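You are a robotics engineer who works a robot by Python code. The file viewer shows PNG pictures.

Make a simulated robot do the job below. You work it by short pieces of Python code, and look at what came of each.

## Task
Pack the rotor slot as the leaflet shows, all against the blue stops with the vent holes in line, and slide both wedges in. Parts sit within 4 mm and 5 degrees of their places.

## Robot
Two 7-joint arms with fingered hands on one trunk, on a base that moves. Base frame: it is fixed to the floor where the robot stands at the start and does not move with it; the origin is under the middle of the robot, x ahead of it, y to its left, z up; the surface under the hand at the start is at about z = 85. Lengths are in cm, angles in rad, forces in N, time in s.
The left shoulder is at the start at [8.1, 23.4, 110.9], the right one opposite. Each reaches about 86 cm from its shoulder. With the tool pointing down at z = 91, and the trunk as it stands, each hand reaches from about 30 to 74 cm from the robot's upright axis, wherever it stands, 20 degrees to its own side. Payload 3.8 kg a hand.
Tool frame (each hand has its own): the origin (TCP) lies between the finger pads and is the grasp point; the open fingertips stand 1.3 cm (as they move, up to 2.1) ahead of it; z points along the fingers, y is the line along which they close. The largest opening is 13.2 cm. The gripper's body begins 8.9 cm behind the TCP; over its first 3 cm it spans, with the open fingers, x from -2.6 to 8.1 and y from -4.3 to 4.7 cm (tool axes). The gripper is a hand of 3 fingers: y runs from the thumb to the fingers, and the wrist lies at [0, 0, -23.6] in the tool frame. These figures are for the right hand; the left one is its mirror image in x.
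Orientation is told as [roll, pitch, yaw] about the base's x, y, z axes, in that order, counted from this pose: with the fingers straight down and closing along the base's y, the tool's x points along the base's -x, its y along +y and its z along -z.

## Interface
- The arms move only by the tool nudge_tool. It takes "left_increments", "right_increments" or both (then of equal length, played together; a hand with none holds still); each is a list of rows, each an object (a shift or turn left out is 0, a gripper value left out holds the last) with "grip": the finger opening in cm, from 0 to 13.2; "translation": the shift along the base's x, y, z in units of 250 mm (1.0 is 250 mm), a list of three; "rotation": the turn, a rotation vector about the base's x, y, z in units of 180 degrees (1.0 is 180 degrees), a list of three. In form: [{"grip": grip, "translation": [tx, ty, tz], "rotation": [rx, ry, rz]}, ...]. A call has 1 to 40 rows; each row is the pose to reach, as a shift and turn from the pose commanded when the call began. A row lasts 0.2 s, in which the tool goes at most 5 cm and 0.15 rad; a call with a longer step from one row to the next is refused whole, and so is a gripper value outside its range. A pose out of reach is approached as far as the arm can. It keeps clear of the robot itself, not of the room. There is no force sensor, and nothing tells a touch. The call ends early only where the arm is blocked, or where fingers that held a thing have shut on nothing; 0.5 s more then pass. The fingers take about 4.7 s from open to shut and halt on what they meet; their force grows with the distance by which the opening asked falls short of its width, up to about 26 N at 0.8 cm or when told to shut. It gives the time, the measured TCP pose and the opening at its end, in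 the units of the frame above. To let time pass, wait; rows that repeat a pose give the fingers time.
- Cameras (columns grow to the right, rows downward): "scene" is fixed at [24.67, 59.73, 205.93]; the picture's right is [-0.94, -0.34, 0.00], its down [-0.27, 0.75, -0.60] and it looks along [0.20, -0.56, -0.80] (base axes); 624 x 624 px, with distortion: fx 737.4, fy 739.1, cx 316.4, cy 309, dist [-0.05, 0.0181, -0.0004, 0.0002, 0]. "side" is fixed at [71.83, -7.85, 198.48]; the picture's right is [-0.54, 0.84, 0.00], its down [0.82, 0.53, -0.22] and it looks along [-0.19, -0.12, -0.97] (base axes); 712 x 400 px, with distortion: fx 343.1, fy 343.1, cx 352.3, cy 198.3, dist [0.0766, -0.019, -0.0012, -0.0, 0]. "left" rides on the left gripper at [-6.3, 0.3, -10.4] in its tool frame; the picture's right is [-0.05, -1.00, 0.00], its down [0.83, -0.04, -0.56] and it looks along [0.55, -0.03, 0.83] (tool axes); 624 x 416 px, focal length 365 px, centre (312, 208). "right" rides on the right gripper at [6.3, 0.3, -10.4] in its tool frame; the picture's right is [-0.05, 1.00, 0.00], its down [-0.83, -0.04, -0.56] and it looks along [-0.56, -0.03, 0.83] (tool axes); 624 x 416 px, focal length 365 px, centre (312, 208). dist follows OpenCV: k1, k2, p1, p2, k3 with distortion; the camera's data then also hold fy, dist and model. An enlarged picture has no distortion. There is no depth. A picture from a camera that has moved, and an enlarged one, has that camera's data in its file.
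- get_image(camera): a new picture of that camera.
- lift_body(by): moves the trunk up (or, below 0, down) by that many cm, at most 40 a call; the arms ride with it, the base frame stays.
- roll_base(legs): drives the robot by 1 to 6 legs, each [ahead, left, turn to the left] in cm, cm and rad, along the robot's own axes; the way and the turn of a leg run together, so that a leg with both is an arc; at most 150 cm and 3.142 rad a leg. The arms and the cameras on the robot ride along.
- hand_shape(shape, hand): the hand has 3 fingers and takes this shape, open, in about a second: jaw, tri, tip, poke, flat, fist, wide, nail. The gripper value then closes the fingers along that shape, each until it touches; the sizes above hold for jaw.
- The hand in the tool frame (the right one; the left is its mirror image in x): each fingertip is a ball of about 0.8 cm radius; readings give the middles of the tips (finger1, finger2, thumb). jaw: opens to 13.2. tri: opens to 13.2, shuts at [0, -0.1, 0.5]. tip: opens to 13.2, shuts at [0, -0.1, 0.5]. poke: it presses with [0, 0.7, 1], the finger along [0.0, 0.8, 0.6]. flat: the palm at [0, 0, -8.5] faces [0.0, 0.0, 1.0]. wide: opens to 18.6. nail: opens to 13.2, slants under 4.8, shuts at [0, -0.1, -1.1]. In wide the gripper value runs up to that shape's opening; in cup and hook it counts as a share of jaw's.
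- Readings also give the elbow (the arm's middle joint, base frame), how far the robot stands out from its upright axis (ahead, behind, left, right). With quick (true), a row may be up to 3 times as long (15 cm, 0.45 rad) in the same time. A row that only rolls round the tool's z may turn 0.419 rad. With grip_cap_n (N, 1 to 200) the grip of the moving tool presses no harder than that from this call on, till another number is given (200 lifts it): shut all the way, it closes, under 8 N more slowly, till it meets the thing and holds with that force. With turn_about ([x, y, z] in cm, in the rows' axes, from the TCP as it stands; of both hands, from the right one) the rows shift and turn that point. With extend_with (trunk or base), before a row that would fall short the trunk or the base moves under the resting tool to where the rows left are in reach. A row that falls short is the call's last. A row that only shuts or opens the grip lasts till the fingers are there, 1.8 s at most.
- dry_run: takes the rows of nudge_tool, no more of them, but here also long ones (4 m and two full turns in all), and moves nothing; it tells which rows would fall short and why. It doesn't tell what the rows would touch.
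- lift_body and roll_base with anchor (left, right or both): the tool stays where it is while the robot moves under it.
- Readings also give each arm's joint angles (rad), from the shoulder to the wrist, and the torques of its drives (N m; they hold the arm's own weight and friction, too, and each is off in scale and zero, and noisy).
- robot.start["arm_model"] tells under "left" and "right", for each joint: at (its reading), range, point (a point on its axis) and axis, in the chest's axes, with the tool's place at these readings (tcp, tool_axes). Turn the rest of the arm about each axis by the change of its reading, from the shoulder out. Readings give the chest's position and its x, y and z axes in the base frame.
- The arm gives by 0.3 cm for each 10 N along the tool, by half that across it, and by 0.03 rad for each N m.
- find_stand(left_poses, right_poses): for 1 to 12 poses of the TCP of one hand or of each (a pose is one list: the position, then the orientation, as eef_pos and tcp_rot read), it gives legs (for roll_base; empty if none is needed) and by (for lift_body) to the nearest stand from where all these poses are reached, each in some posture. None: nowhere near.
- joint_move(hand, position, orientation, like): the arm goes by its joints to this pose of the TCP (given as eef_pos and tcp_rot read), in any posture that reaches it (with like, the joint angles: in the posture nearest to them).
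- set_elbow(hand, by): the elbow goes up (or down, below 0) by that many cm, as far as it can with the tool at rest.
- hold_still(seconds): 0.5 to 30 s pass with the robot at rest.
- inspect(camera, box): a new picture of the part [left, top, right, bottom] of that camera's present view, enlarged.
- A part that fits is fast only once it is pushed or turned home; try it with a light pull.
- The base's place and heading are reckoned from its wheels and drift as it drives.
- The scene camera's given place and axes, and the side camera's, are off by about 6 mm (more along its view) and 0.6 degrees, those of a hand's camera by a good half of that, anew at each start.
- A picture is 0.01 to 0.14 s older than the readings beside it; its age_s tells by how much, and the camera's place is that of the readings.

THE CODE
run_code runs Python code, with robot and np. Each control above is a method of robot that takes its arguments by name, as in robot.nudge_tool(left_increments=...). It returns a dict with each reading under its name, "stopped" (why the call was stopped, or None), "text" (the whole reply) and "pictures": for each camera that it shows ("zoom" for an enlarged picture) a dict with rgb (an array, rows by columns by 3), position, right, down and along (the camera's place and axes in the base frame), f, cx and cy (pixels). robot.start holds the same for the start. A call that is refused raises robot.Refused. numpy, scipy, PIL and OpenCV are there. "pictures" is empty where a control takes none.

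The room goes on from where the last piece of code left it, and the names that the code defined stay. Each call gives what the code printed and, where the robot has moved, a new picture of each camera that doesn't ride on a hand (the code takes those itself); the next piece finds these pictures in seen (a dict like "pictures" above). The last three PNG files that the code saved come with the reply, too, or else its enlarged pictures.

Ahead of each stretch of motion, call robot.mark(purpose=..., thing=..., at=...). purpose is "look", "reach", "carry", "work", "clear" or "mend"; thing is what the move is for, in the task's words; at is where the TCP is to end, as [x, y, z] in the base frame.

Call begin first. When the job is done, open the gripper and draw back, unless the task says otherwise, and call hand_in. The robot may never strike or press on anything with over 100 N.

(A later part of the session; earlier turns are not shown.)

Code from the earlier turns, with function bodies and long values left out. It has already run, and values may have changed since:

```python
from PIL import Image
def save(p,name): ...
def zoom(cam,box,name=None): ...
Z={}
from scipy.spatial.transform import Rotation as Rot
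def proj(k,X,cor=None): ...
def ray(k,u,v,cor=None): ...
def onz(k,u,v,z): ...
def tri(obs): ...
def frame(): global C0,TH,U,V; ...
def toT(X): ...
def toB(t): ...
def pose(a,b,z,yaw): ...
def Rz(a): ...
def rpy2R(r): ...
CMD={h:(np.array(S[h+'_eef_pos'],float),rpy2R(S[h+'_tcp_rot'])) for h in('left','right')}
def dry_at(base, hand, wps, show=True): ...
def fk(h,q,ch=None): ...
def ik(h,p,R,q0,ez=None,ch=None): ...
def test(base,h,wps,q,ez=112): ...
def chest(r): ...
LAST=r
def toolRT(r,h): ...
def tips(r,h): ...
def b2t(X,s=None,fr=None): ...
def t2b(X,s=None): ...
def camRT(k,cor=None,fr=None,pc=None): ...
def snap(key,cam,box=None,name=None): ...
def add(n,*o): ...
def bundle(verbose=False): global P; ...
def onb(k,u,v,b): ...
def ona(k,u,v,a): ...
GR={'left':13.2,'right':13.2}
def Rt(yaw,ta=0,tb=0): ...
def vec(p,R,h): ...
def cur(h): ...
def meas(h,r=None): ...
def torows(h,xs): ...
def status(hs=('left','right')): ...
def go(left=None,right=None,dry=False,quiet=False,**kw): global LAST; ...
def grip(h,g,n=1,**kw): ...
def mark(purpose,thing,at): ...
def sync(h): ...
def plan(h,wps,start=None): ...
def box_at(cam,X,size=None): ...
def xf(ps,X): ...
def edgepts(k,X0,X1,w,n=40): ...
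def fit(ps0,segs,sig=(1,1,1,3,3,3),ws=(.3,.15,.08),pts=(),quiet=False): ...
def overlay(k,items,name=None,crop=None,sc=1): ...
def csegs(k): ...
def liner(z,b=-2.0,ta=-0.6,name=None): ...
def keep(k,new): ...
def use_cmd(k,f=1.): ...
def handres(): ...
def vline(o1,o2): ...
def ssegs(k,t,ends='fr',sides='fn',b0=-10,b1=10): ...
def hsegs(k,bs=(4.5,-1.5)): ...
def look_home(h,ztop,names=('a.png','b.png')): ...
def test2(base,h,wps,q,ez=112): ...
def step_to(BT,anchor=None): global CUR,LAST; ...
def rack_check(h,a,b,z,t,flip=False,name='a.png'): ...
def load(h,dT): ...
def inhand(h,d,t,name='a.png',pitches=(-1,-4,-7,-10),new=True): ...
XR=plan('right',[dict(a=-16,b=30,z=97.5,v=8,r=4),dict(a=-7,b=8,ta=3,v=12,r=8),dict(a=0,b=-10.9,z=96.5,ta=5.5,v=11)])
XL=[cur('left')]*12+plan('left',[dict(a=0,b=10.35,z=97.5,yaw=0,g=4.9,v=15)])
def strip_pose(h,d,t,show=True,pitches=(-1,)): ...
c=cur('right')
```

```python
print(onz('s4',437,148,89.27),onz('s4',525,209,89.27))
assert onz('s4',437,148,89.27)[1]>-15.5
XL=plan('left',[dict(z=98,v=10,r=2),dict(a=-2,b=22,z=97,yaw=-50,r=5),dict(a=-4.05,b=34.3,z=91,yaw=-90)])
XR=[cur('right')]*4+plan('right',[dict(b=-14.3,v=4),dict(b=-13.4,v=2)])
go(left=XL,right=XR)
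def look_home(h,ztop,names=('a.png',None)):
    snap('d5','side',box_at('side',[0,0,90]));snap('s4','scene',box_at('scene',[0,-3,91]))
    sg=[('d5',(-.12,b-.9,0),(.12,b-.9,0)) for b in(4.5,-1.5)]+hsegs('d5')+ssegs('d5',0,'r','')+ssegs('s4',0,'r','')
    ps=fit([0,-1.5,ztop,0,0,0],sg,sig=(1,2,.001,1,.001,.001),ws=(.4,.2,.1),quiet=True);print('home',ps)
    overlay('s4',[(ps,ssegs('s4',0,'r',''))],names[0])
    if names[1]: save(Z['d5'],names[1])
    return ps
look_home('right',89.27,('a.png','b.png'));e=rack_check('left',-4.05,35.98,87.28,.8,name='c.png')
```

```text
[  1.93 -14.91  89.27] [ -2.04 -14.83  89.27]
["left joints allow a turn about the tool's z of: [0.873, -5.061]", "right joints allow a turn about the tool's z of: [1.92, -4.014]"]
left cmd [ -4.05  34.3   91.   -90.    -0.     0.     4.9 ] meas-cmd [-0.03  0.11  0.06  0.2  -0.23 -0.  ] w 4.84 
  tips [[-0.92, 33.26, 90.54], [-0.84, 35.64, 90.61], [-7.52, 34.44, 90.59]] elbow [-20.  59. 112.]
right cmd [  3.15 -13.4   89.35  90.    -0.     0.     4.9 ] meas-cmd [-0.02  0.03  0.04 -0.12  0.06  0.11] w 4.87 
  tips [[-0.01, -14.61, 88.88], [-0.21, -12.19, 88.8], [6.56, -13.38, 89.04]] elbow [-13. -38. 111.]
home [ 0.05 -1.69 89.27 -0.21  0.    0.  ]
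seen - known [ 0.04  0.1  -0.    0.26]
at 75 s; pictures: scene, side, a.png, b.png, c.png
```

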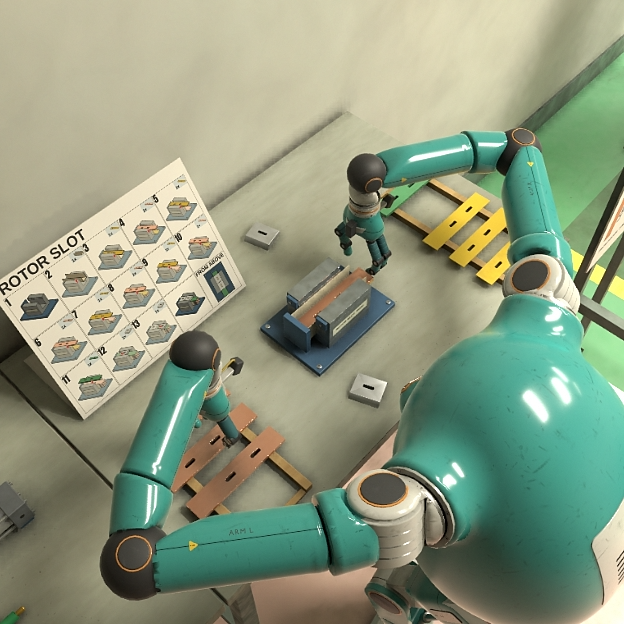

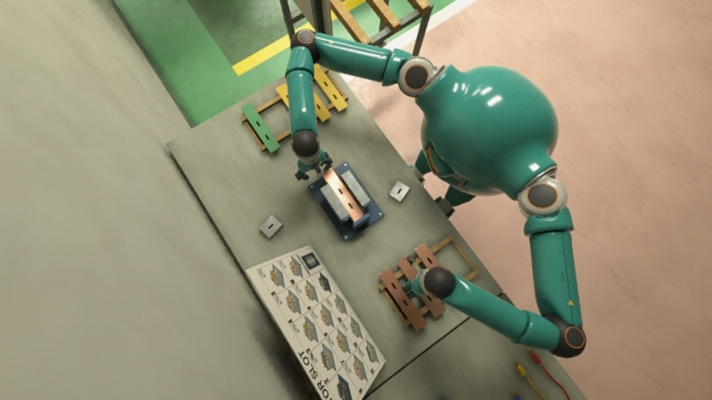

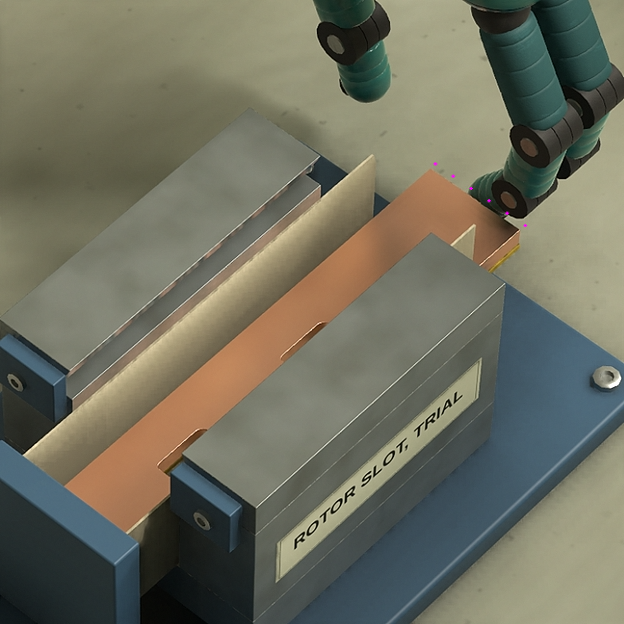

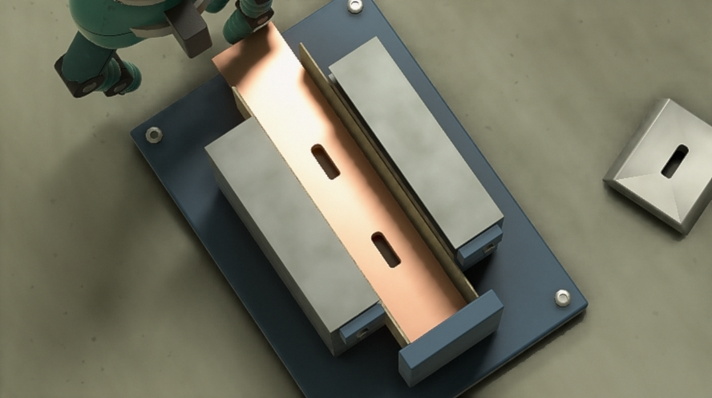

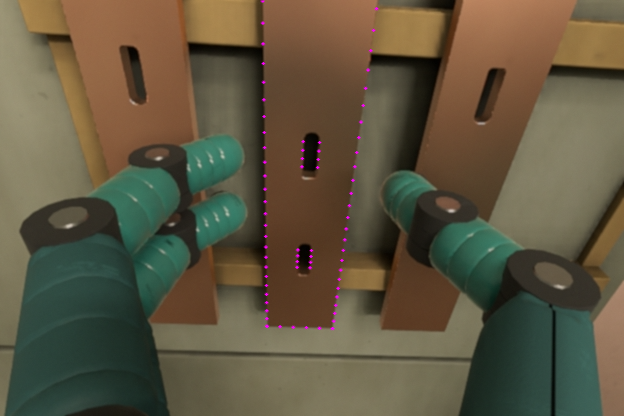

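```python
print(onz('s4',431,168,89.27),onz('s4',519,231,89.27))
mark('reach','second yellow strip',[-11,-41.4,87.05])
W=[dict(b=-15.5,z=90.5,v=10,r=1.5),dict(a=-4,b=-30,z=91.5,r=6),dict(a=-10.95,b=-41.3,z=90.5)]
ok=go(right=W+[dict(z=87.05),dict(z=90.5),dict(a=-2,b=-30,z=95),dict(a=0,b=-13.7),dict(z=89.8)],dry=True)
if ok:
    go(right=W);print(LAST['right_joint angles'],b2t(LAST['right_elbow']));e=rack_check('right',-10.96,-38.0,86.66,.15)
```

```text
[  1.98 -11.45  89.27] [ -2.01 -11.35  89.27]
24 rows: ['every row is in reach']
["right joints allow a turn about the tool's z of: [3.142, -3.142]"]
right cmd [-10.95 -41.3   90.5   90.    -0.     0.     4.9 ] meas-cmd [ 0.03 -0.09  0.1  -0.12  0.17 -0.  ] w 4.82 
  tips [[-14.06, -42.63, 90.08], [-14.16, -40.19, 90.06], [-7.49, -41.39, 90.26]] elbow [-38. -41. 127.]
[1.26, 2.407, -1.295, 2.084, -1.115, 1.084, 0.08] [-37.99 -41.03 127.2 ]
seen - known [ 0.05 -0.05  0.   -0.06]
at 78 s; pictures: scene, side, a.png
```

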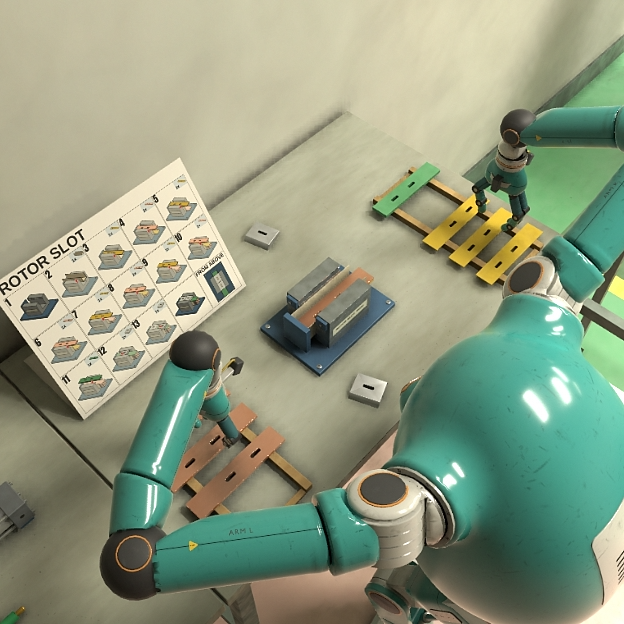

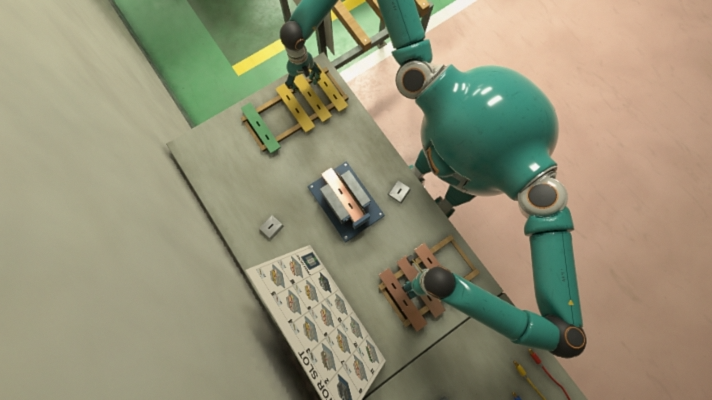

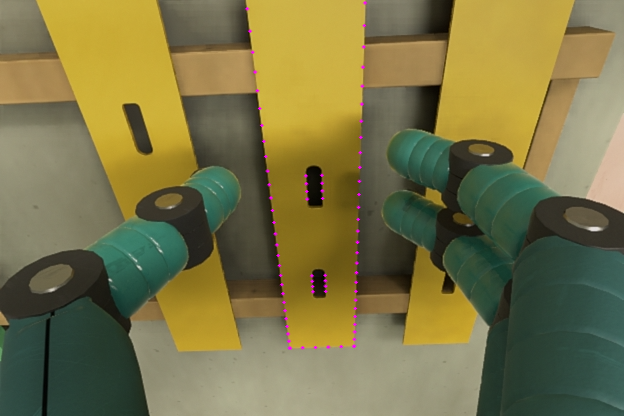

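```python
def pinch_check(h,a,z):
    tp=b2t(tips(LAST,h));ea=(tp[0,0]+tp[1,0])/4+tp[2,0]/2-a;ez=tp[:2,2].mean()-z;print('off',round(ea,2),round(ez,2));assert abs(ea)<0.3 and abs(ez)<0.22
go(right=[dict(a=-10.92,b=-41.35,z=87.0,v=5)],quiet=True);pinch_check('right',-10.91,86.55)
grip('right',3.1,grip_cap_n=14)
assert 3.4<LAST['right_gripper_width']<4.05
mark('carry','second yellow strip',[0,-13.7,89.8])
W=[dict(z=90.5,v=5,r=1.5),dict(a=-2,b=-29,z=96,r=4,v=15),dict(a=0,b=-13.7,z=95.6,ta=0.6,v=13)]
assert go(right=W+[dict(z=89.8)],dry=True)
go(right=W);print(LAST['right_joint angles'])
ps,ph=strip_pose('right',3.4,.15)
```

```text
["right joints allow a turn about the tool's z of: [3.316, -3.142]"]
off 0.12 0.07
["right joints allow a turn about the tool's z of: [3.316, -3.142]"]
right cmd [-10.92 -41.35  87.    90.    -0.     0.     3.1 ] meas-cmd [ 0.02  0.11  0.16 -0.12  0.06  0.11] w 2.24 
  tips [[-12.48, -42.46, 86.83], [-12.26, -40.08, 86.91], [-9.61, -41.26, 87.06]] elbow [-37. -42. 126.]
Traceback (most recent call last):
  File "code54", line 5, in <module>
    assert 3.4<LAST['right_gripper_width']<4.05
           ^^^^^^^^^^^^^^^^^^^^^^^^^^^^^^^^^^^^
AssertionError
at 81 s; pictures: scene, side
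```

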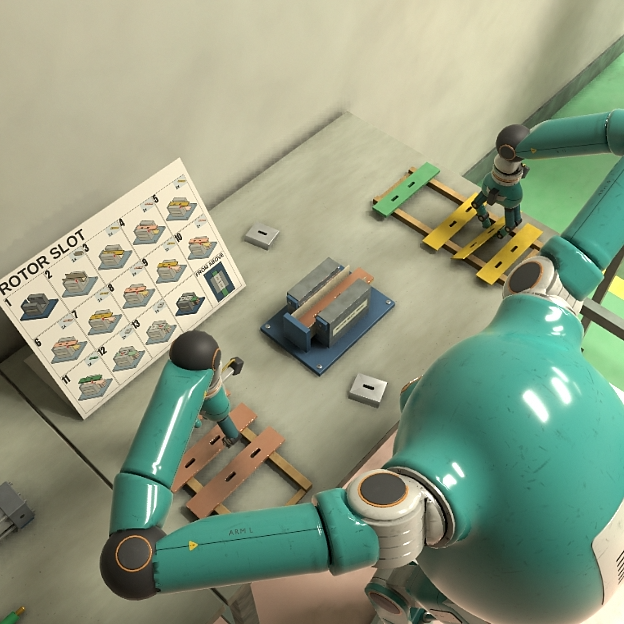

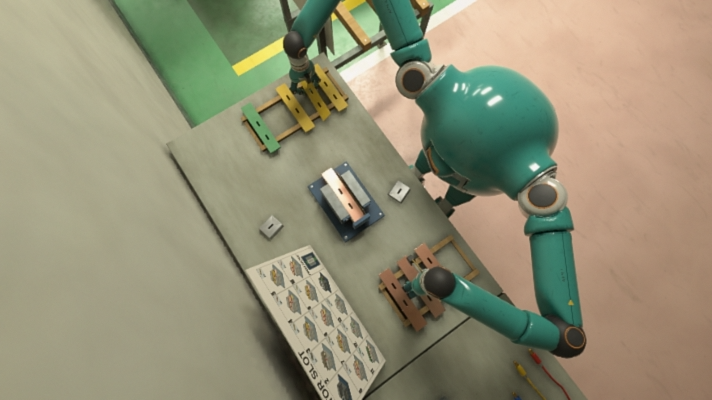

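```python
snap('hc','right',name='a.png');snap('s4','scene',box_at('scene',[-11,-39,88]),'b.png');snap('d5','side',box_at('side',[-11,-38,88]),'c.png')
```

```text
at 81 s; pictures: a.png, b.png, c.png
```

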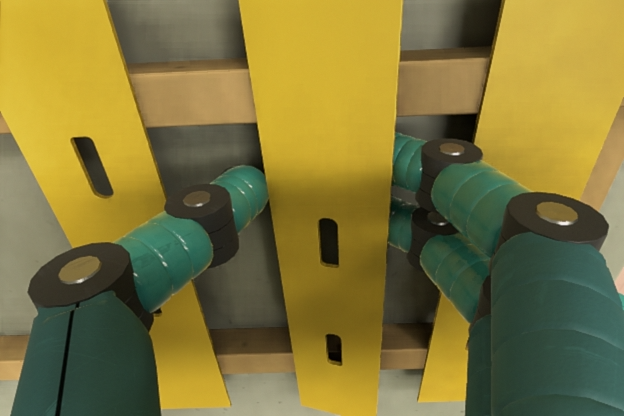

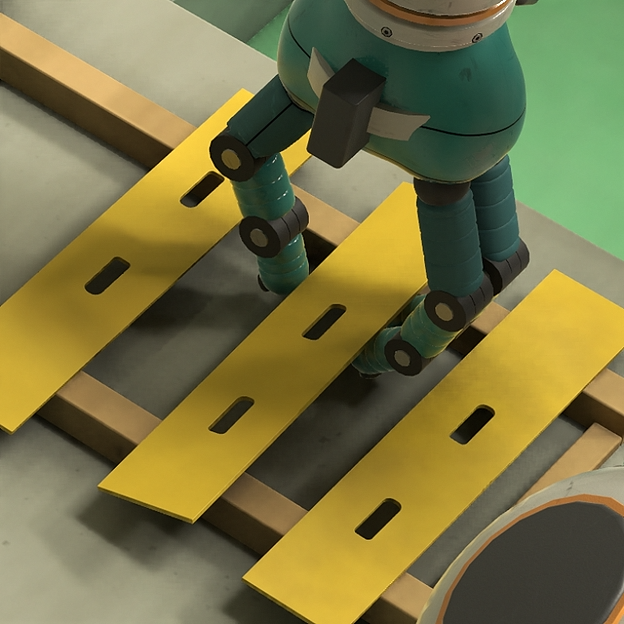

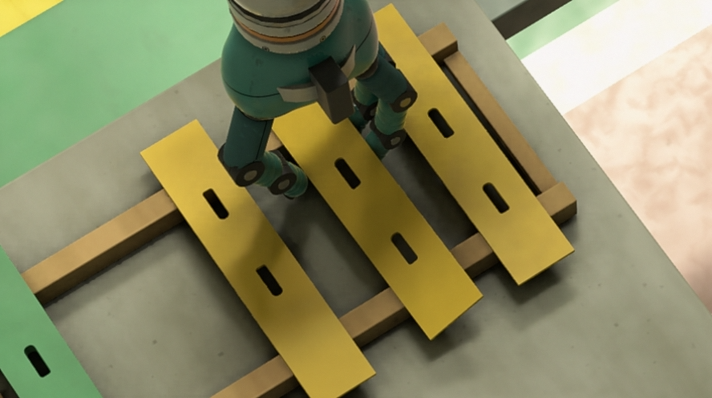

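```python
mark('mend','second yellow strip',[-11,-41.35,87.1])
grip('right',4.9)
e=rack_check('right',-10.96,-38.0,86.66,.15);snap('s4','scene',box_at('scene',[-11,-39,88]),'b.png')
sg=ssegs('s4',.15,'f')+hsegs('s4');fit([-10.96,-38,86.66,0,0,0],sg,sig=(1,1,.001,2,.001,.001))
print(proj('s4',b2t(tips(LAST,'right'))))
```

```text
["right joints allow a turn about the tool's z of: [3.316, -3.142]"]
right cmd [-10.92 -41.35  87.    90.    -0.     0.     4.9 ] meas-cmd [ 0.01  0.12  0.17 -0.12  0.06  0.11] w 4.83 
  tips [[-14.15, -42.46, 86.71], [-14.2, -39.95, 86.7], [-7.65, -41.23, 86.75]] elbow [-37. -42. 126.]
seen - known [-0.13 -0.03 -0.   -2.59]
pose [-10.93 -38.13  86.66  -2.61   0.     0.  ] [('s4', 18, 0.01), ('s4', 11, 0.0), ('s4', 32, -0.0), ('s4', 0, None), ('s4', 40, -0.01), ('s4', 40, 0.01), ('s4', 40, 0.01)]
[[429.06 326.26]
 [391.63 364.84]
 [262.88 255.86]]
at 82 s; pictures: scene, side, a.png, b.png
```

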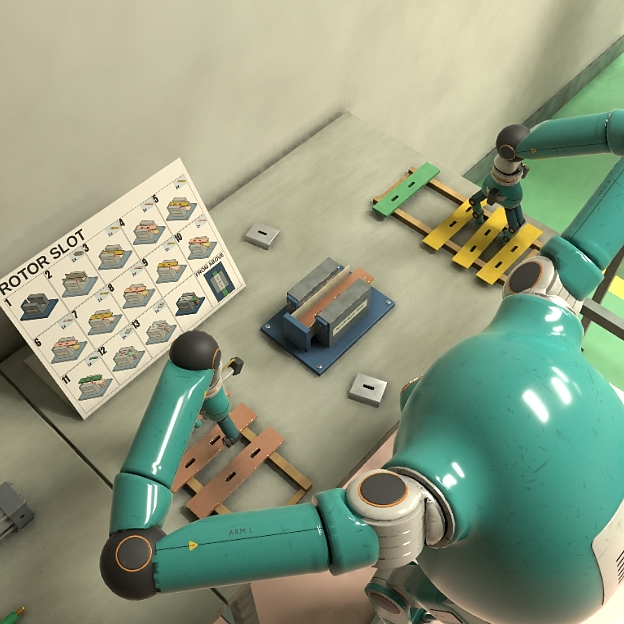

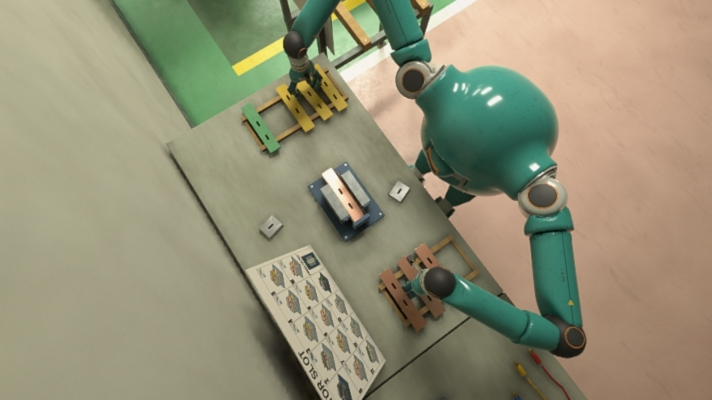

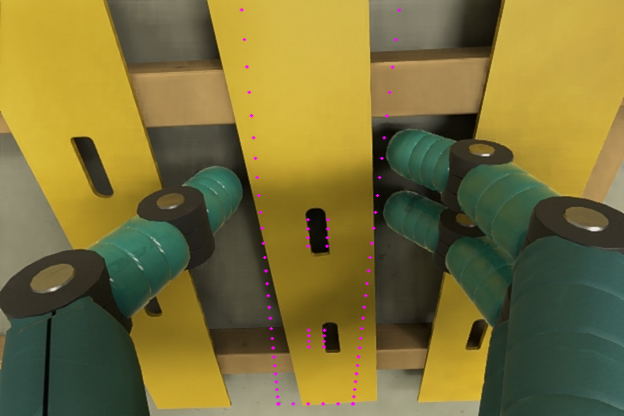

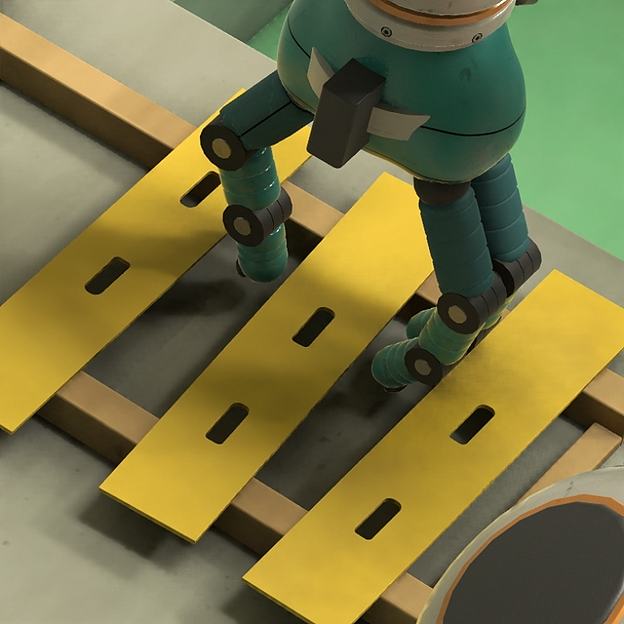

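```python
e=fit([-11.2,-38,86.66,5.5,0,0],ssegs('s4',.15,'f')+hsegs('s4'),sig=(1,1,.001,3,.001,.001),ws=(.5,.2,.1),quiet=True);print('scene',e)
sg=ssegs('hc',.15,'f')+hsegs('hc');ph=fit(e,sg,sig=(1,1,.001,3,.001,.001),ws=(.4,.2,.1),quiet=True);print('hand',ph)
sgn=[('hc',(-9,0,0),(-9,-5,0)),('hc',(-5,-7,0),(-5,10,0)),('hc',(5,-7,0),(5,10,0)),('hc',(9,-6,0),(9,10,0)),('hc',(5,10,0),(9,10,0)),('hc',(-5,10,0),(-7,10,0)),('hc',(2.6,-5.75,-.15),(4.6,-5.75,-.15)),('hc',(-2.2,-5.75,-.15),(-4.6,-5.75,-.15))]
pn=fit([-10.96,-38.02,86.66,0,0,0],sgn,sig=(1,1,1,2,1,1));overlay('hc',[(ph,sg),(pn,sgn)],'a.png')
```

```text
scene [-11.11 -38.17  86.66   3.85   0.    -0.  ]
hand [-11.26 -38.05  86.66   3.76  -0.    -0.  ]
pose [-11.08 -37.99  86.7    0.01  -0.08   0.01] [('hc', 24, -0.01), ('hc', 37, -0.01), ('hc', 33, -0.0), ('hc', 25, -0.0), ('hc', 40, -0.0), ('hc', 40, -0.0), ('hc', 40, 0.0), ('hc', 40, 0.0)]
at 82 s; pictures: a.png
```

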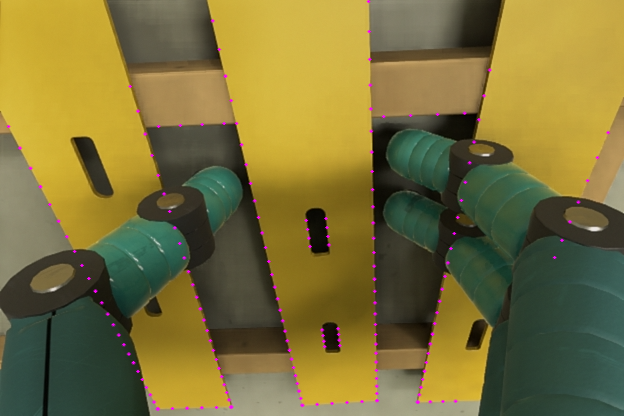

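```python
c=cur('right')
go(right=[dict(a=c[0]-0.13,yaw=93.9,z=87.1,w=10)])
grip('right',3.1,grip_cap_n=4)
ph=inhand('right',3.2,.15,pitches=(0,))
```

```text
["right joints allow a turn about the tool's z of: [3.316, -3.142]"]
right cmd [-11.05 -41.35  87.1   93.9   -0.     0.     4.9 ] meas-cmd [-0.12  0.02 -0.11 -0.24 -0.    0.06] w 4.81 
  tips [[-14.32, -42.77, 86.52], [-14.54, -40.27, 86.51], [-7.92, -41.11, 86.58]] elbow [-37. -42. 126.]
["right joints allow a turn about the tool's z of: [3.316, -3.142]"]
right cmd [-11.05 -41.35  87.1   93.9   -0.     0.     3.1 ] meas-cmd [-0.12  0.01 -0.11 -0.29 -0.    0.06] w 3.66 
  tips [[-13.79, -42.74, 86.51], [-13.9, -40.3, 86.53], [-8.46, -41.19, 86.62]] elbow [-37. -42. 126.]
in hand [-11.35 -38.4   86.73   3.38   0.31  -0.44] rel [-0.18  2.95 -0.26] score 347
at 84 s; pictures: scene, side, a.png
```

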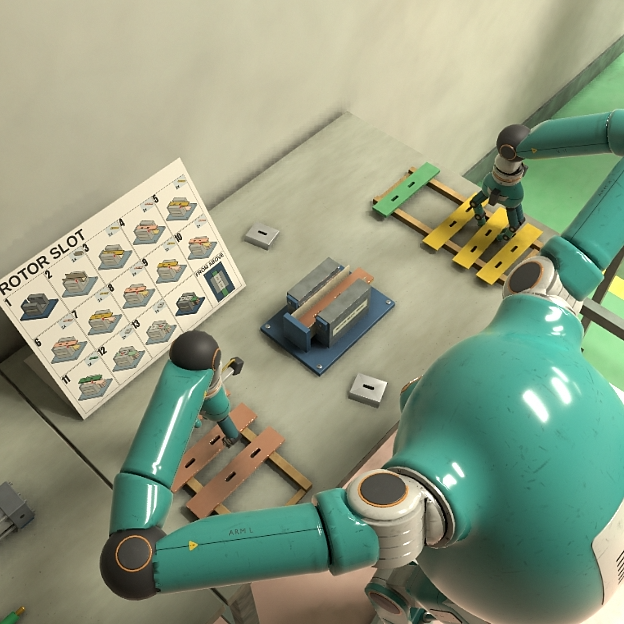

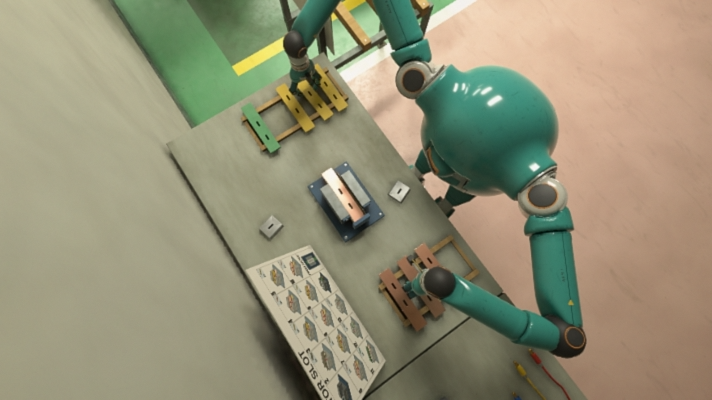

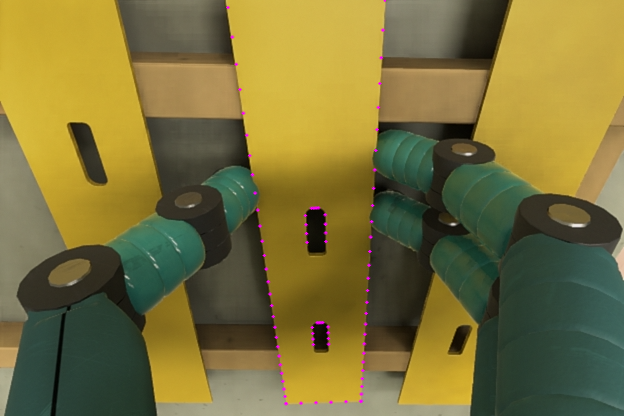

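```python
mark('carry','second yellow strip',[0,-13.6,89.8])
go(right=[dict(z=89,v=4)],quiet=True);ph=inhand('right',3.1,.15,pitches=(-1,-4),name=None);print(LAST['right_gripper_width'])
assert LAST['right_gripper_width']>3.45 and ph[4]>-5 and abs(ph[5])<4
W=[dict(z=91.5,v=8,r=1.5),dict(a=-2,b=-29,z=96,yaw=90,r=4,v=14),dict(a=0,b=-13.6,z=95.8,ta=0.6,v=12)]
assert go(right=W+[dict(z=89.8)],dry=True)
go(right=W);print(LAST['right_joint angles'])
ps,ph=strip_pose('right',3.1,.15,pitches=(-1,-3))
```

```text
["right joints allow a turn about the tool's z of: [3.316, -3.142]"]
in hand [-11.27 -38.11  88.51   3.42  -4.79  -0.88] rel [-0.2   3.13 -0.54] score 343
3.62
18 rows: ['every row is in reach']
["right joints allow a turn about the tool's z of: [1.745, -4.189]", 'stopped in row 16 (right hand): the held thing left the tool; the commanded pose is now the measured one']
time_s: 89.1
left_eef_pos: [61.31, 9.98, 91.06]
left_tcp_rot: [-0.001, -0.004, -1.963]
left_gripper_width: 4.84
left_shape: jaw
left_fingertips: [[-1.16, 3.16, 0.52], [1.22, 3.25, 0.45], [0.04, -3.44, 0.47]]
left_joint angles: [1.658, 1.311, -1.007, 2.119, -1.459, 1.646, -2.046]
left_joint torques: [12.88, 4.41, 5.65, -1.14, -0.05, -0.16, 0.0]
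left_elbow: [55.69, 39.2, 112.06]
right_eef_pos: [46.79, -35.77, 95.64]
right_tcp_rot: [-0.002, -0.008, 1.174]
right_gripper_width: 3.04
right_shape: jaw
right_fingertips: [[1.19, 2.22, 0.48], [-1.16, 2.4, 0.6], [0.02, -2.4, 0.39]]
right_joint angles: [1.541, 1.497, -0.773, 2.124, -1.347, 1.738, 1.159]
right_joint torques: [8.27, 5.79, 6.18, -1.78, -0.06, 0.04, -0.11]
right_elbow: [23.23, -53.91, 113.8]
right joints allow a turn about the tool's z of: [1.745, -4.189]
trunk travel left (down, up): [-39.7, 8.5]
robot x, y, heading: [14.26, 1.9, -0.284]
stands out: [50.0, 28.0, 53.9, 57.8]
chest position: [17.38, 0.96, 109.62]
chest axes: [[0.8752, -0.2552, -0.4109], [0.2799, 0.96, -0.0001], [0.3945, -0.115, 0.9117]]
stopped in row 16 (right hand): the held thing left the tool; the commanded pose is now the measured one
Traceback (most recent call last):
  File "code59", line 6, in <module>
    go(right=W);print(LAST['right_joint angles'])
    ~~^^^^^^^^^
  File "code22", line 59, in go
    print(r['text']); raise RuntimeError('stopped')
                      ^^^^^^^^^^^^^^^^^^^^^^^^^^^^^
RuntimeError: stopped
at 89 s; pictures: scene, side
```

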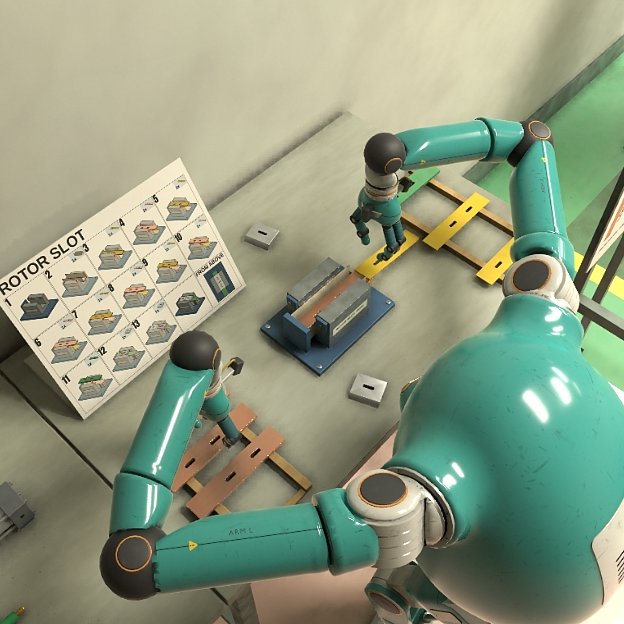

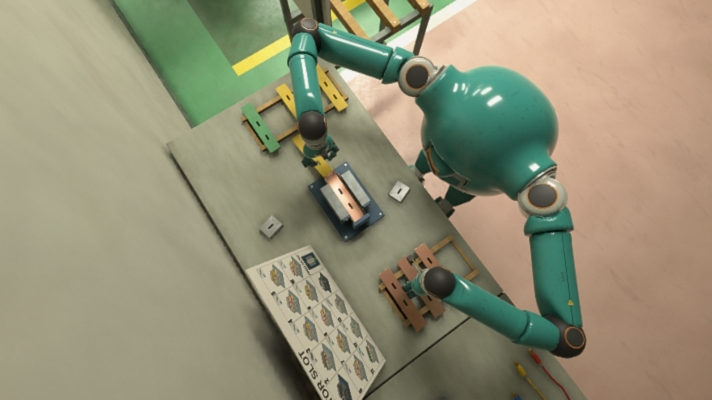

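```python
def resync(h):
    R,t=toolRT(LAST,h);CMD[h]=(t,R);sync(h)
resync('right');status(['right'])
snap('hc','right',name='a.png');snap('s4','scene',box_at('scene',[0,-18,87]),'b.png');snap('d5','side',box_at('side',[0,-16,87],1.2),'c.png')
```

```text
right sync [[-0.264, -0.022, 0.043], [-0.157, 0.003, 0.057], [-0.177, -0.04, 0.034]]
right cmd [ -0.08 -13.52  95.68  89.88   0.46  -0.12   3.1 ] meas-cmd [ 0.17  0.1  -0.04  0.    0.    0.  ] w 3.04 
  tips [[-2.13, -14.61, 95.15], [-2.31, -12.26, 95.04], [2.49, -13.45, 95.25]] elbow [-15. -39. 114.]
at 89 s; pictures: scene, side, a.png, b.png, c.png
```

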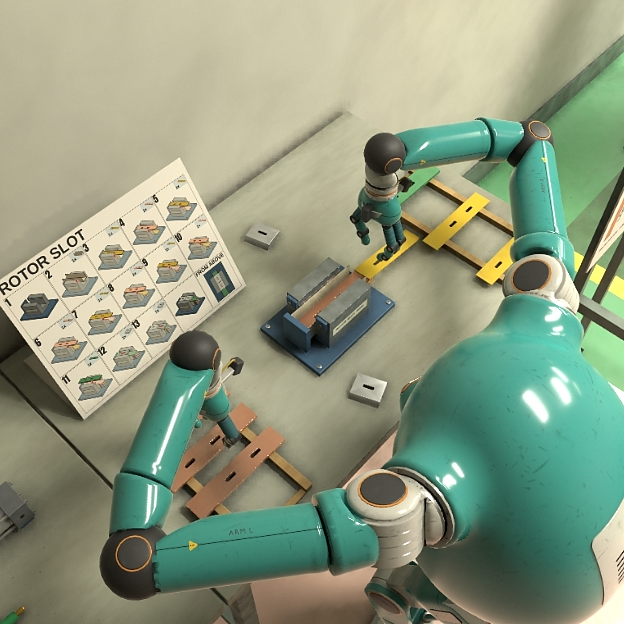

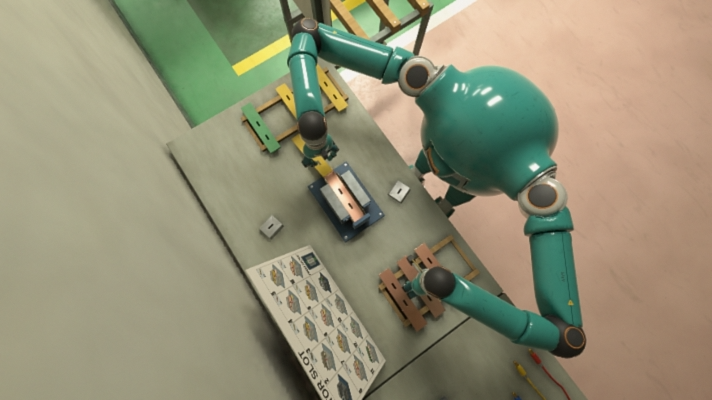

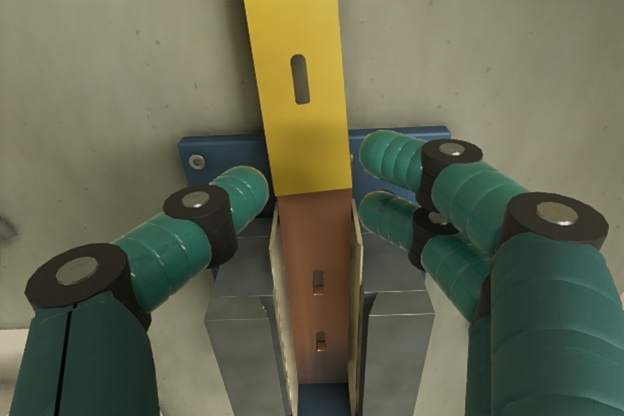

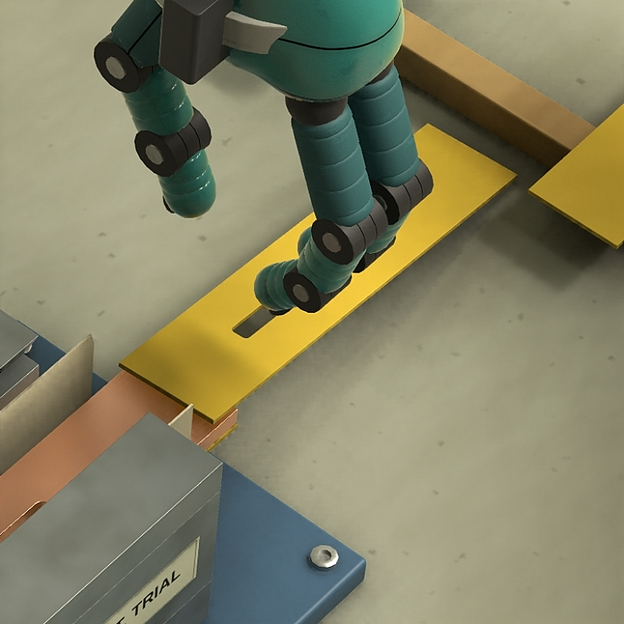

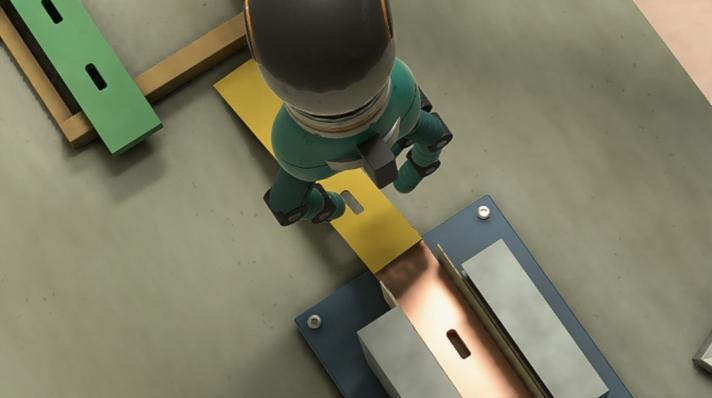

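```python
print(tri([('s4',119,363),('d5',374,273)]),tri([('s4',216,419),('d5',421,238)]),tri([('s4',427,123),('d5',212,86)]))
A=tri([('s4',119,363),('d5',374,273)]);Bq=tri([('s4',427,123),('d5',212,86)]);d=A-Bq
ps0=[(A[0]+Bq[0])/2-2,(A[1]+Bq[1])/2,(A[2]+Bq[2])/2,np.degrees(np.arctan2(-d[0],d[1])),np.degrees(np.arcsin(d[2]/np.linalg.norm(d))),0]
sg=ssegs('s4',.15,'fr')+ssegs('d5',.15,'fr')+hsegs('d5',(4.5,))
PY=fit(ps0,sg,sig=(1,1,.3,3,1,.3),ws=(.2,.1,.07))
mark('mend','second yellow strip',PY[:3])
LAST=robot.hand_shape(shape='nail',hand='right');GR['right']=LAST['right_gripper_width'];print(LAST['right_gripper_width'],LAST['right_fingertips'])
nrm=xf([0,0,0,PY[3],PY[4],0],[0,0,1]);T=PY[:3]+3.5*nrm
go(right=[dict(a=T[0],b=T[1],z=T[2],yaw=90+PY[3],ta=PY[4],tb=0,g=4.8)]);print(LAST['right_fingertips'])
snap('hc','right',name='a.png');snap('s4','scene',box_at('scene',meas('right')[:3]),'b.png');snap('hz','right',[160,80,460,280],'c.png')
```

```text
[ 2.04 -9.96 89.75] [ -1.9  -10.31  89.66] [  3.55 -29.4   85.08]
pose [  0.78 -19.81  87.44   4.17  13.31  -0.04] [('s4', 26, -0.02), ('s4', 40, 0.0), ('s4', 40, 0.02), ('s4', 40, 0.01), ('d5', 31, -0.0), ('d5', 34, -0.0), ('d5', 40, -0.0), ('d5', 39, -0.02), ('d5', 37, 0.01), ('d5', 40, 0.01)]
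12.35 [[1.23, 7.17, 0.56], [-1.23, 6.89, 0.56], [-0.04, -7.14, 0.54]]
["right joints allow a turn about the tool's z of: [2.269, -3.665]"]
right cmd [  0.78 -20.61  90.84  94.17  13.31   0.     4.8 ] meas-cmd [ 0.02 -0.06 -0.03  0.18 -0.29  0.2 ] w 4.89 
  tips [[-2.23, -22.41, 91.63], [-2.47, -19.98, 92.11], [4.14, -20.62, 92.03]] elbow [-23. -43. 117.]
[[1.28, 3.14, -1.18], [-1.21, 3.19, -1.1], [-0.07, -3.35, -1.19]]
at 94 s; pictures: scene, side, a.png, b.png, c.png
```

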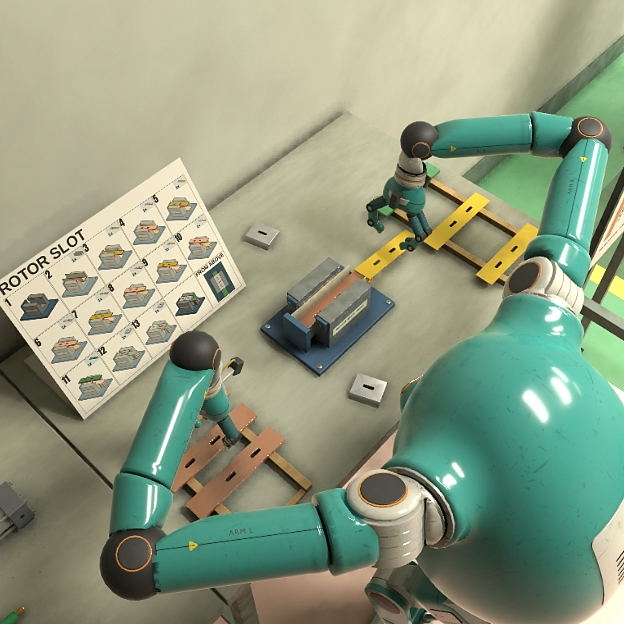

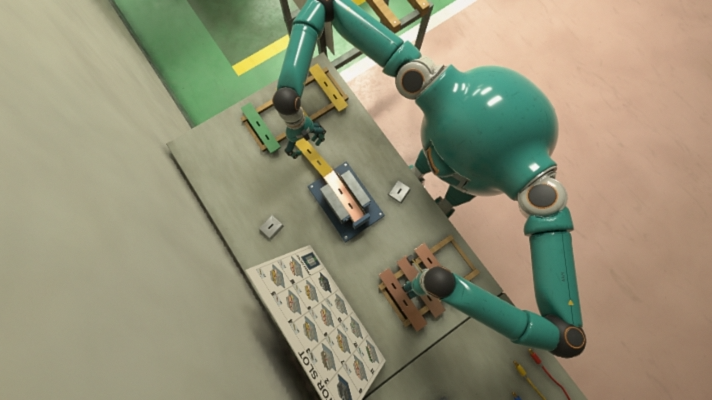

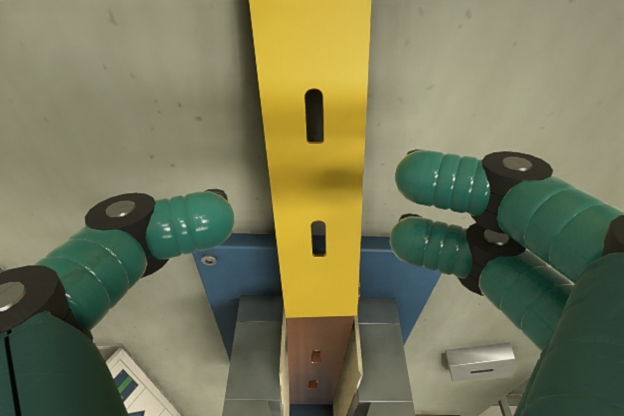

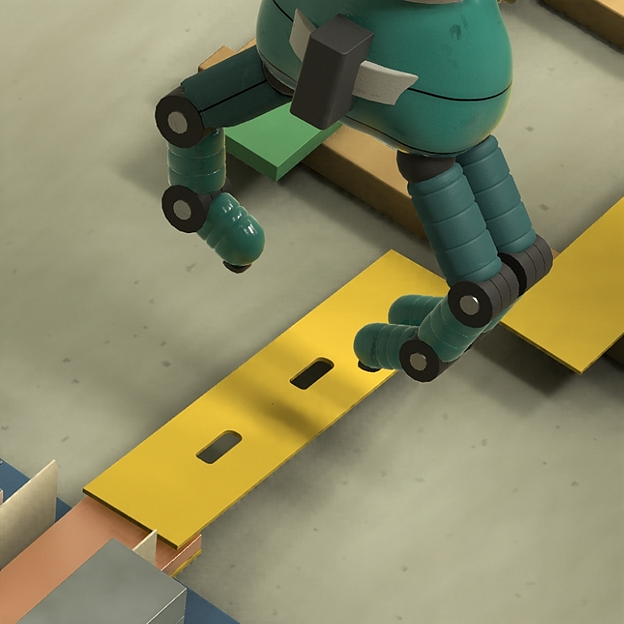

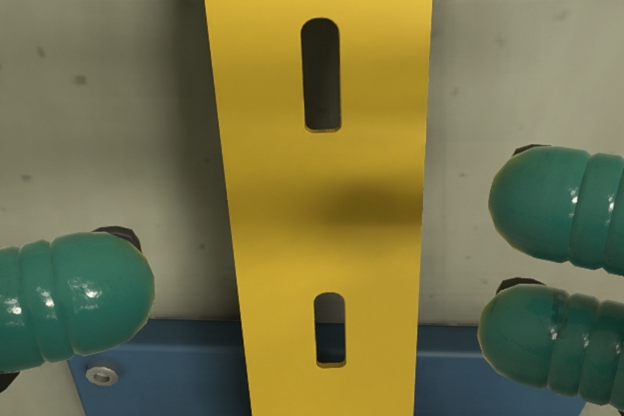

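```python
m=meas('right');Rm=Rt(*m[3:6]);ft=np.array(LAST['right_fingertips'])
def ontool(k,u,v,x):
    t,d=ray(k,u,v);t=(t-m[:3])@Rm;d=d@Rm;return t+d*(x-t[0])/d[0]
b0=ontool('s4',241,240,ft[2,0]);print('thumb ball',b0-ft[2],'knuckle',ontool('s4',183,211,ft[2,0]-.95)-b0,'nail',ontool('s4',240,273,ft[2,0]-.4)-b0,ontool('s4',251,266,ft[2,0]+.1)-b0)
b1=ontool('s4',378,346,ft[1,0]);print('finger ball',b1-ft[1],'knuckle',ontool('s4',417,361,ft[1,0]-.95)-b1,'nail',ontool('s4',358,367,ft[1,0]-.4)-b1,ontool('s4',372,372,ft[1,0]-.45)-b1)
print('hand',ontool('hc',120,209,ft[2,0]+.95)-ft[2],ontool('hc',517,163,ft[0,0]+.95)-ft[0],ontool('hz',136,236,ft[2,0]+.4)-ft[2],ontool('hz',500,282,ft[1,0]+.4)-ft[1])
snap('d5','side',box_at('side',m[:3]))
im=Image.new('RGB',(1080,360));im.paste(Image.fromarray(Z['s4']['rgb'][175:295,160:280]).resize((360,360),Image.BICUBIC),(0,0));im.paste(Image.fromarray(Z['s4']['rgb'][285:405,340:460]).resize((360,360),Image.BICUBIC),(360,0))
im.paste(Image.fromarray(Z['s_h']['rgb'][465:585,375:495]).resize((360,360),Image.BICUBIC),(720,0));im.save('a.png');save(Z['d5'],'b.png')
```

```text
thumb ball [ 0.    0.01 -0.08] knuckle [-0.95 -1.99 -0.6 ] nail [-0.4   0.47  0.97] [0.1  0.58 0.86]
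finger ball [ 0.   -0.01 -0.02] knuckle [-0.95  1.9  -1.03] nail [-0.4  -0.32  0.91] [-0.45  0.25  0.75]
hand [ 0.95 -1.96 -0.72] [ 0.95  1.61 -1.52] [0.4  0.55 0.82] [ 0.4  -0.36  0.77]
at 94 s; pictures: a.png, b.png
```

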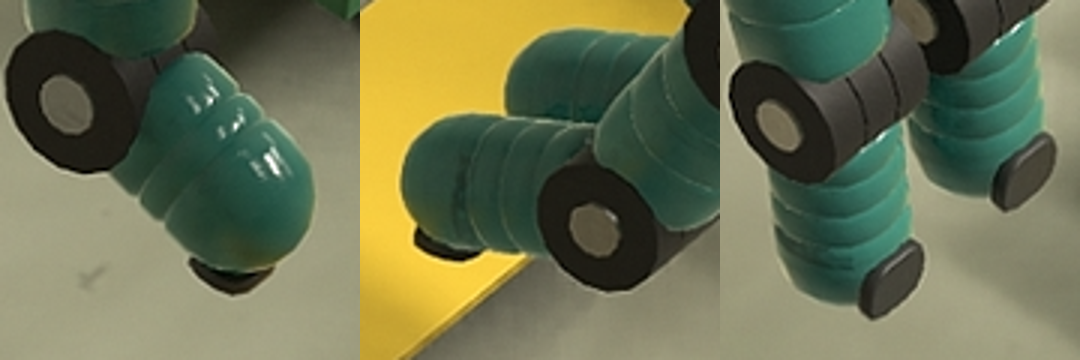

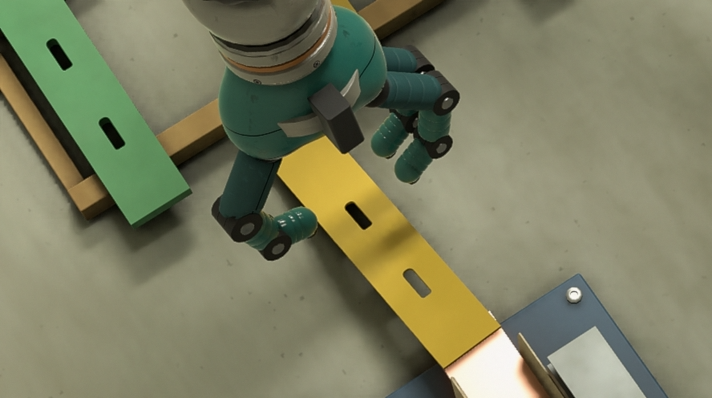

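```python
T=xf(PY,[-0.1,-1.2,-0.52])
go(right=[dict(a=T[0],b=T[1],z=T[2],v=4)])
def tips_on(ps,h):
    R=Rot.from_euler('XYZ',[ps[4],ps[5],ps[3]],degrees=True).as_matrix();return ((b2t(tips(LAST,h))-ps[:3])@R).round(2).tolist()
snap('hc','right');sh=ssegs('hc',.15,'f')+hsegs('hc')+[('hc',(-.12,b-.9,0),(.12,b-.9,0)) for b in(4.5,-1.5)]
ph=fit(PY,sh,sig=(1,1,1,2,.3,.1),ws=(.3,.15,.08),quiet=True);print(ph,'\nby reading',tips_on(PY,'right'),'\nby hand cam',tips_on(ph,'right'))
overlay('hc',[(ph,sh)],'a.png');snap('s4','scene',box_at('scene',T),'b.png');print(proj('s4',b2t(tips(LAST,'right'))))
```

```text
["right joints allow a turn about the tool's z of: [2.269, -3.491]"]
right cmd [  0.77 -20.86  86.65  94.17  13.31   0.     4.8 ] meas-cmd [ 0.15  0.03 -0.08 -0.04 -0.29  0.27] w 4.89 
  tips [[-2.12, -22.56, 87.39], [-2.35, -20.13, 87.88], [4.26, -20.79, 87.78]] elbow [-23. -44. 116.]
[  0.82 -19.88  87.46   3.92  13.89  -0.04] 
by reading [[-3.08, -2.47, 0.59], [-3.13, 0.02, 0.5], [3.41, -1.13, 0.56]] 
by hand cam [[-3.11, -2.41, 0.59], [-3.17, 0.08, 0.47], [3.38, -1.04, 0.54]]
[[409.01 311.95]
 [372.4  345.13]
 [238.29 241.01]]
at 95 s; pictures: scene, side, a.png, b.png
```

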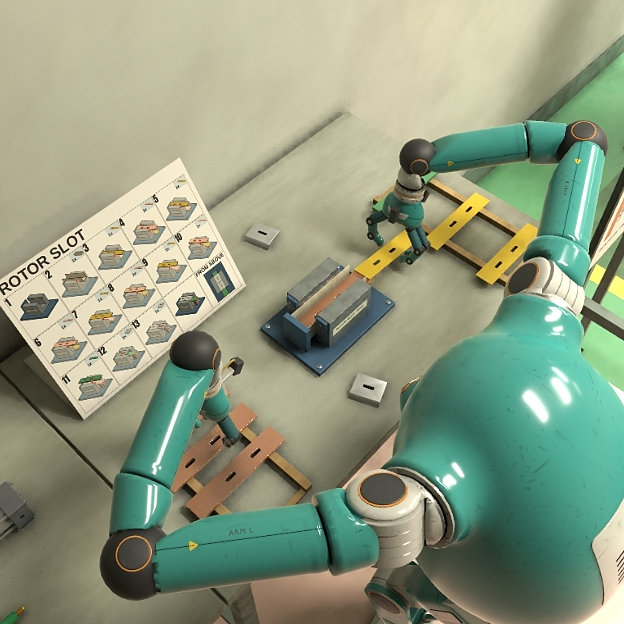

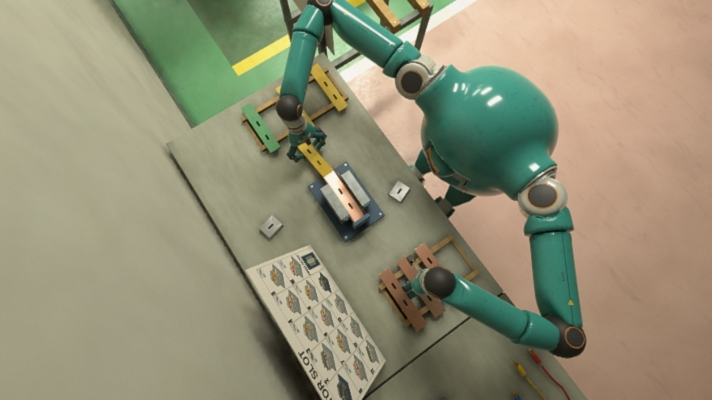

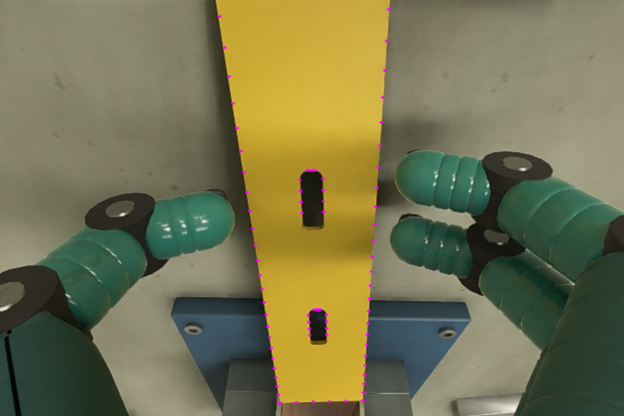

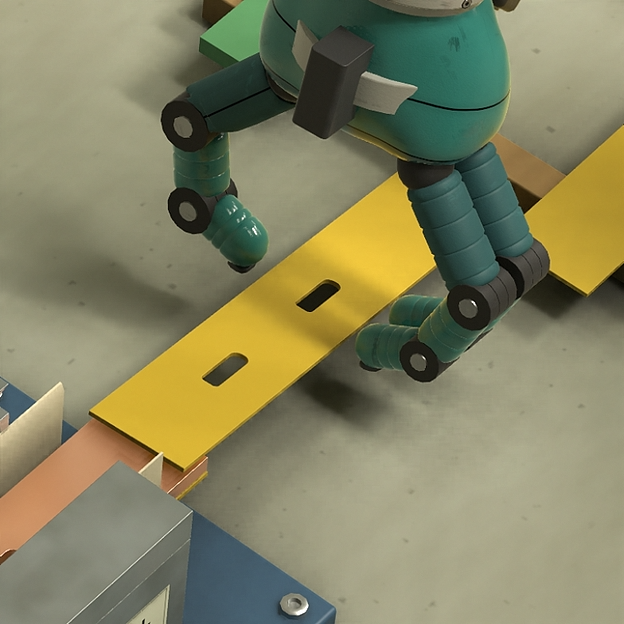

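```python
grip('right',1.0,grip_cap_n=6);print(LAST['right_fingertips'])
snap('hc','right');ph=fit(ph,sh,sig=(1,1,1,2,2,2),ws=(.3,.15,.08),quiet=True);print(ph,tips_on(ph,'right'))
overlay('hc',[(ph,sh)],'a.png');snap('s4','scene',box_at('scene',T),'b.png')
```

```text
["right joints allow a turn about the tool's z of: [2.269, -3.491]"]
right cmd [  0.77 -20.86  86.65  94.17  13.31   0.     1.  ] meas-cmd [ 0.09 -0.03  0.01 -0.04 -0.29  0.27] w 3.24 
  tips [[-1.46, -22.52, 87.37], [-1.61, -20.15, 87.92], [3.31, -20.97, 87.91]] elbow [-23. -44. 116.]
[[1.26, 2.42, -1.05], [-1.17, 2.39, -1.05], [-0.02, -2.46, -1.25]]
[  0.81 -19.9   87.38   3.9   14.11  -0.3 ] [[-2.43, -2.38, 0.65], [-2.41, 0.05, 0.6], [2.44, -1.08, 0.77]]
at 96 s; pictures: scene, side, a.png, b.png
```

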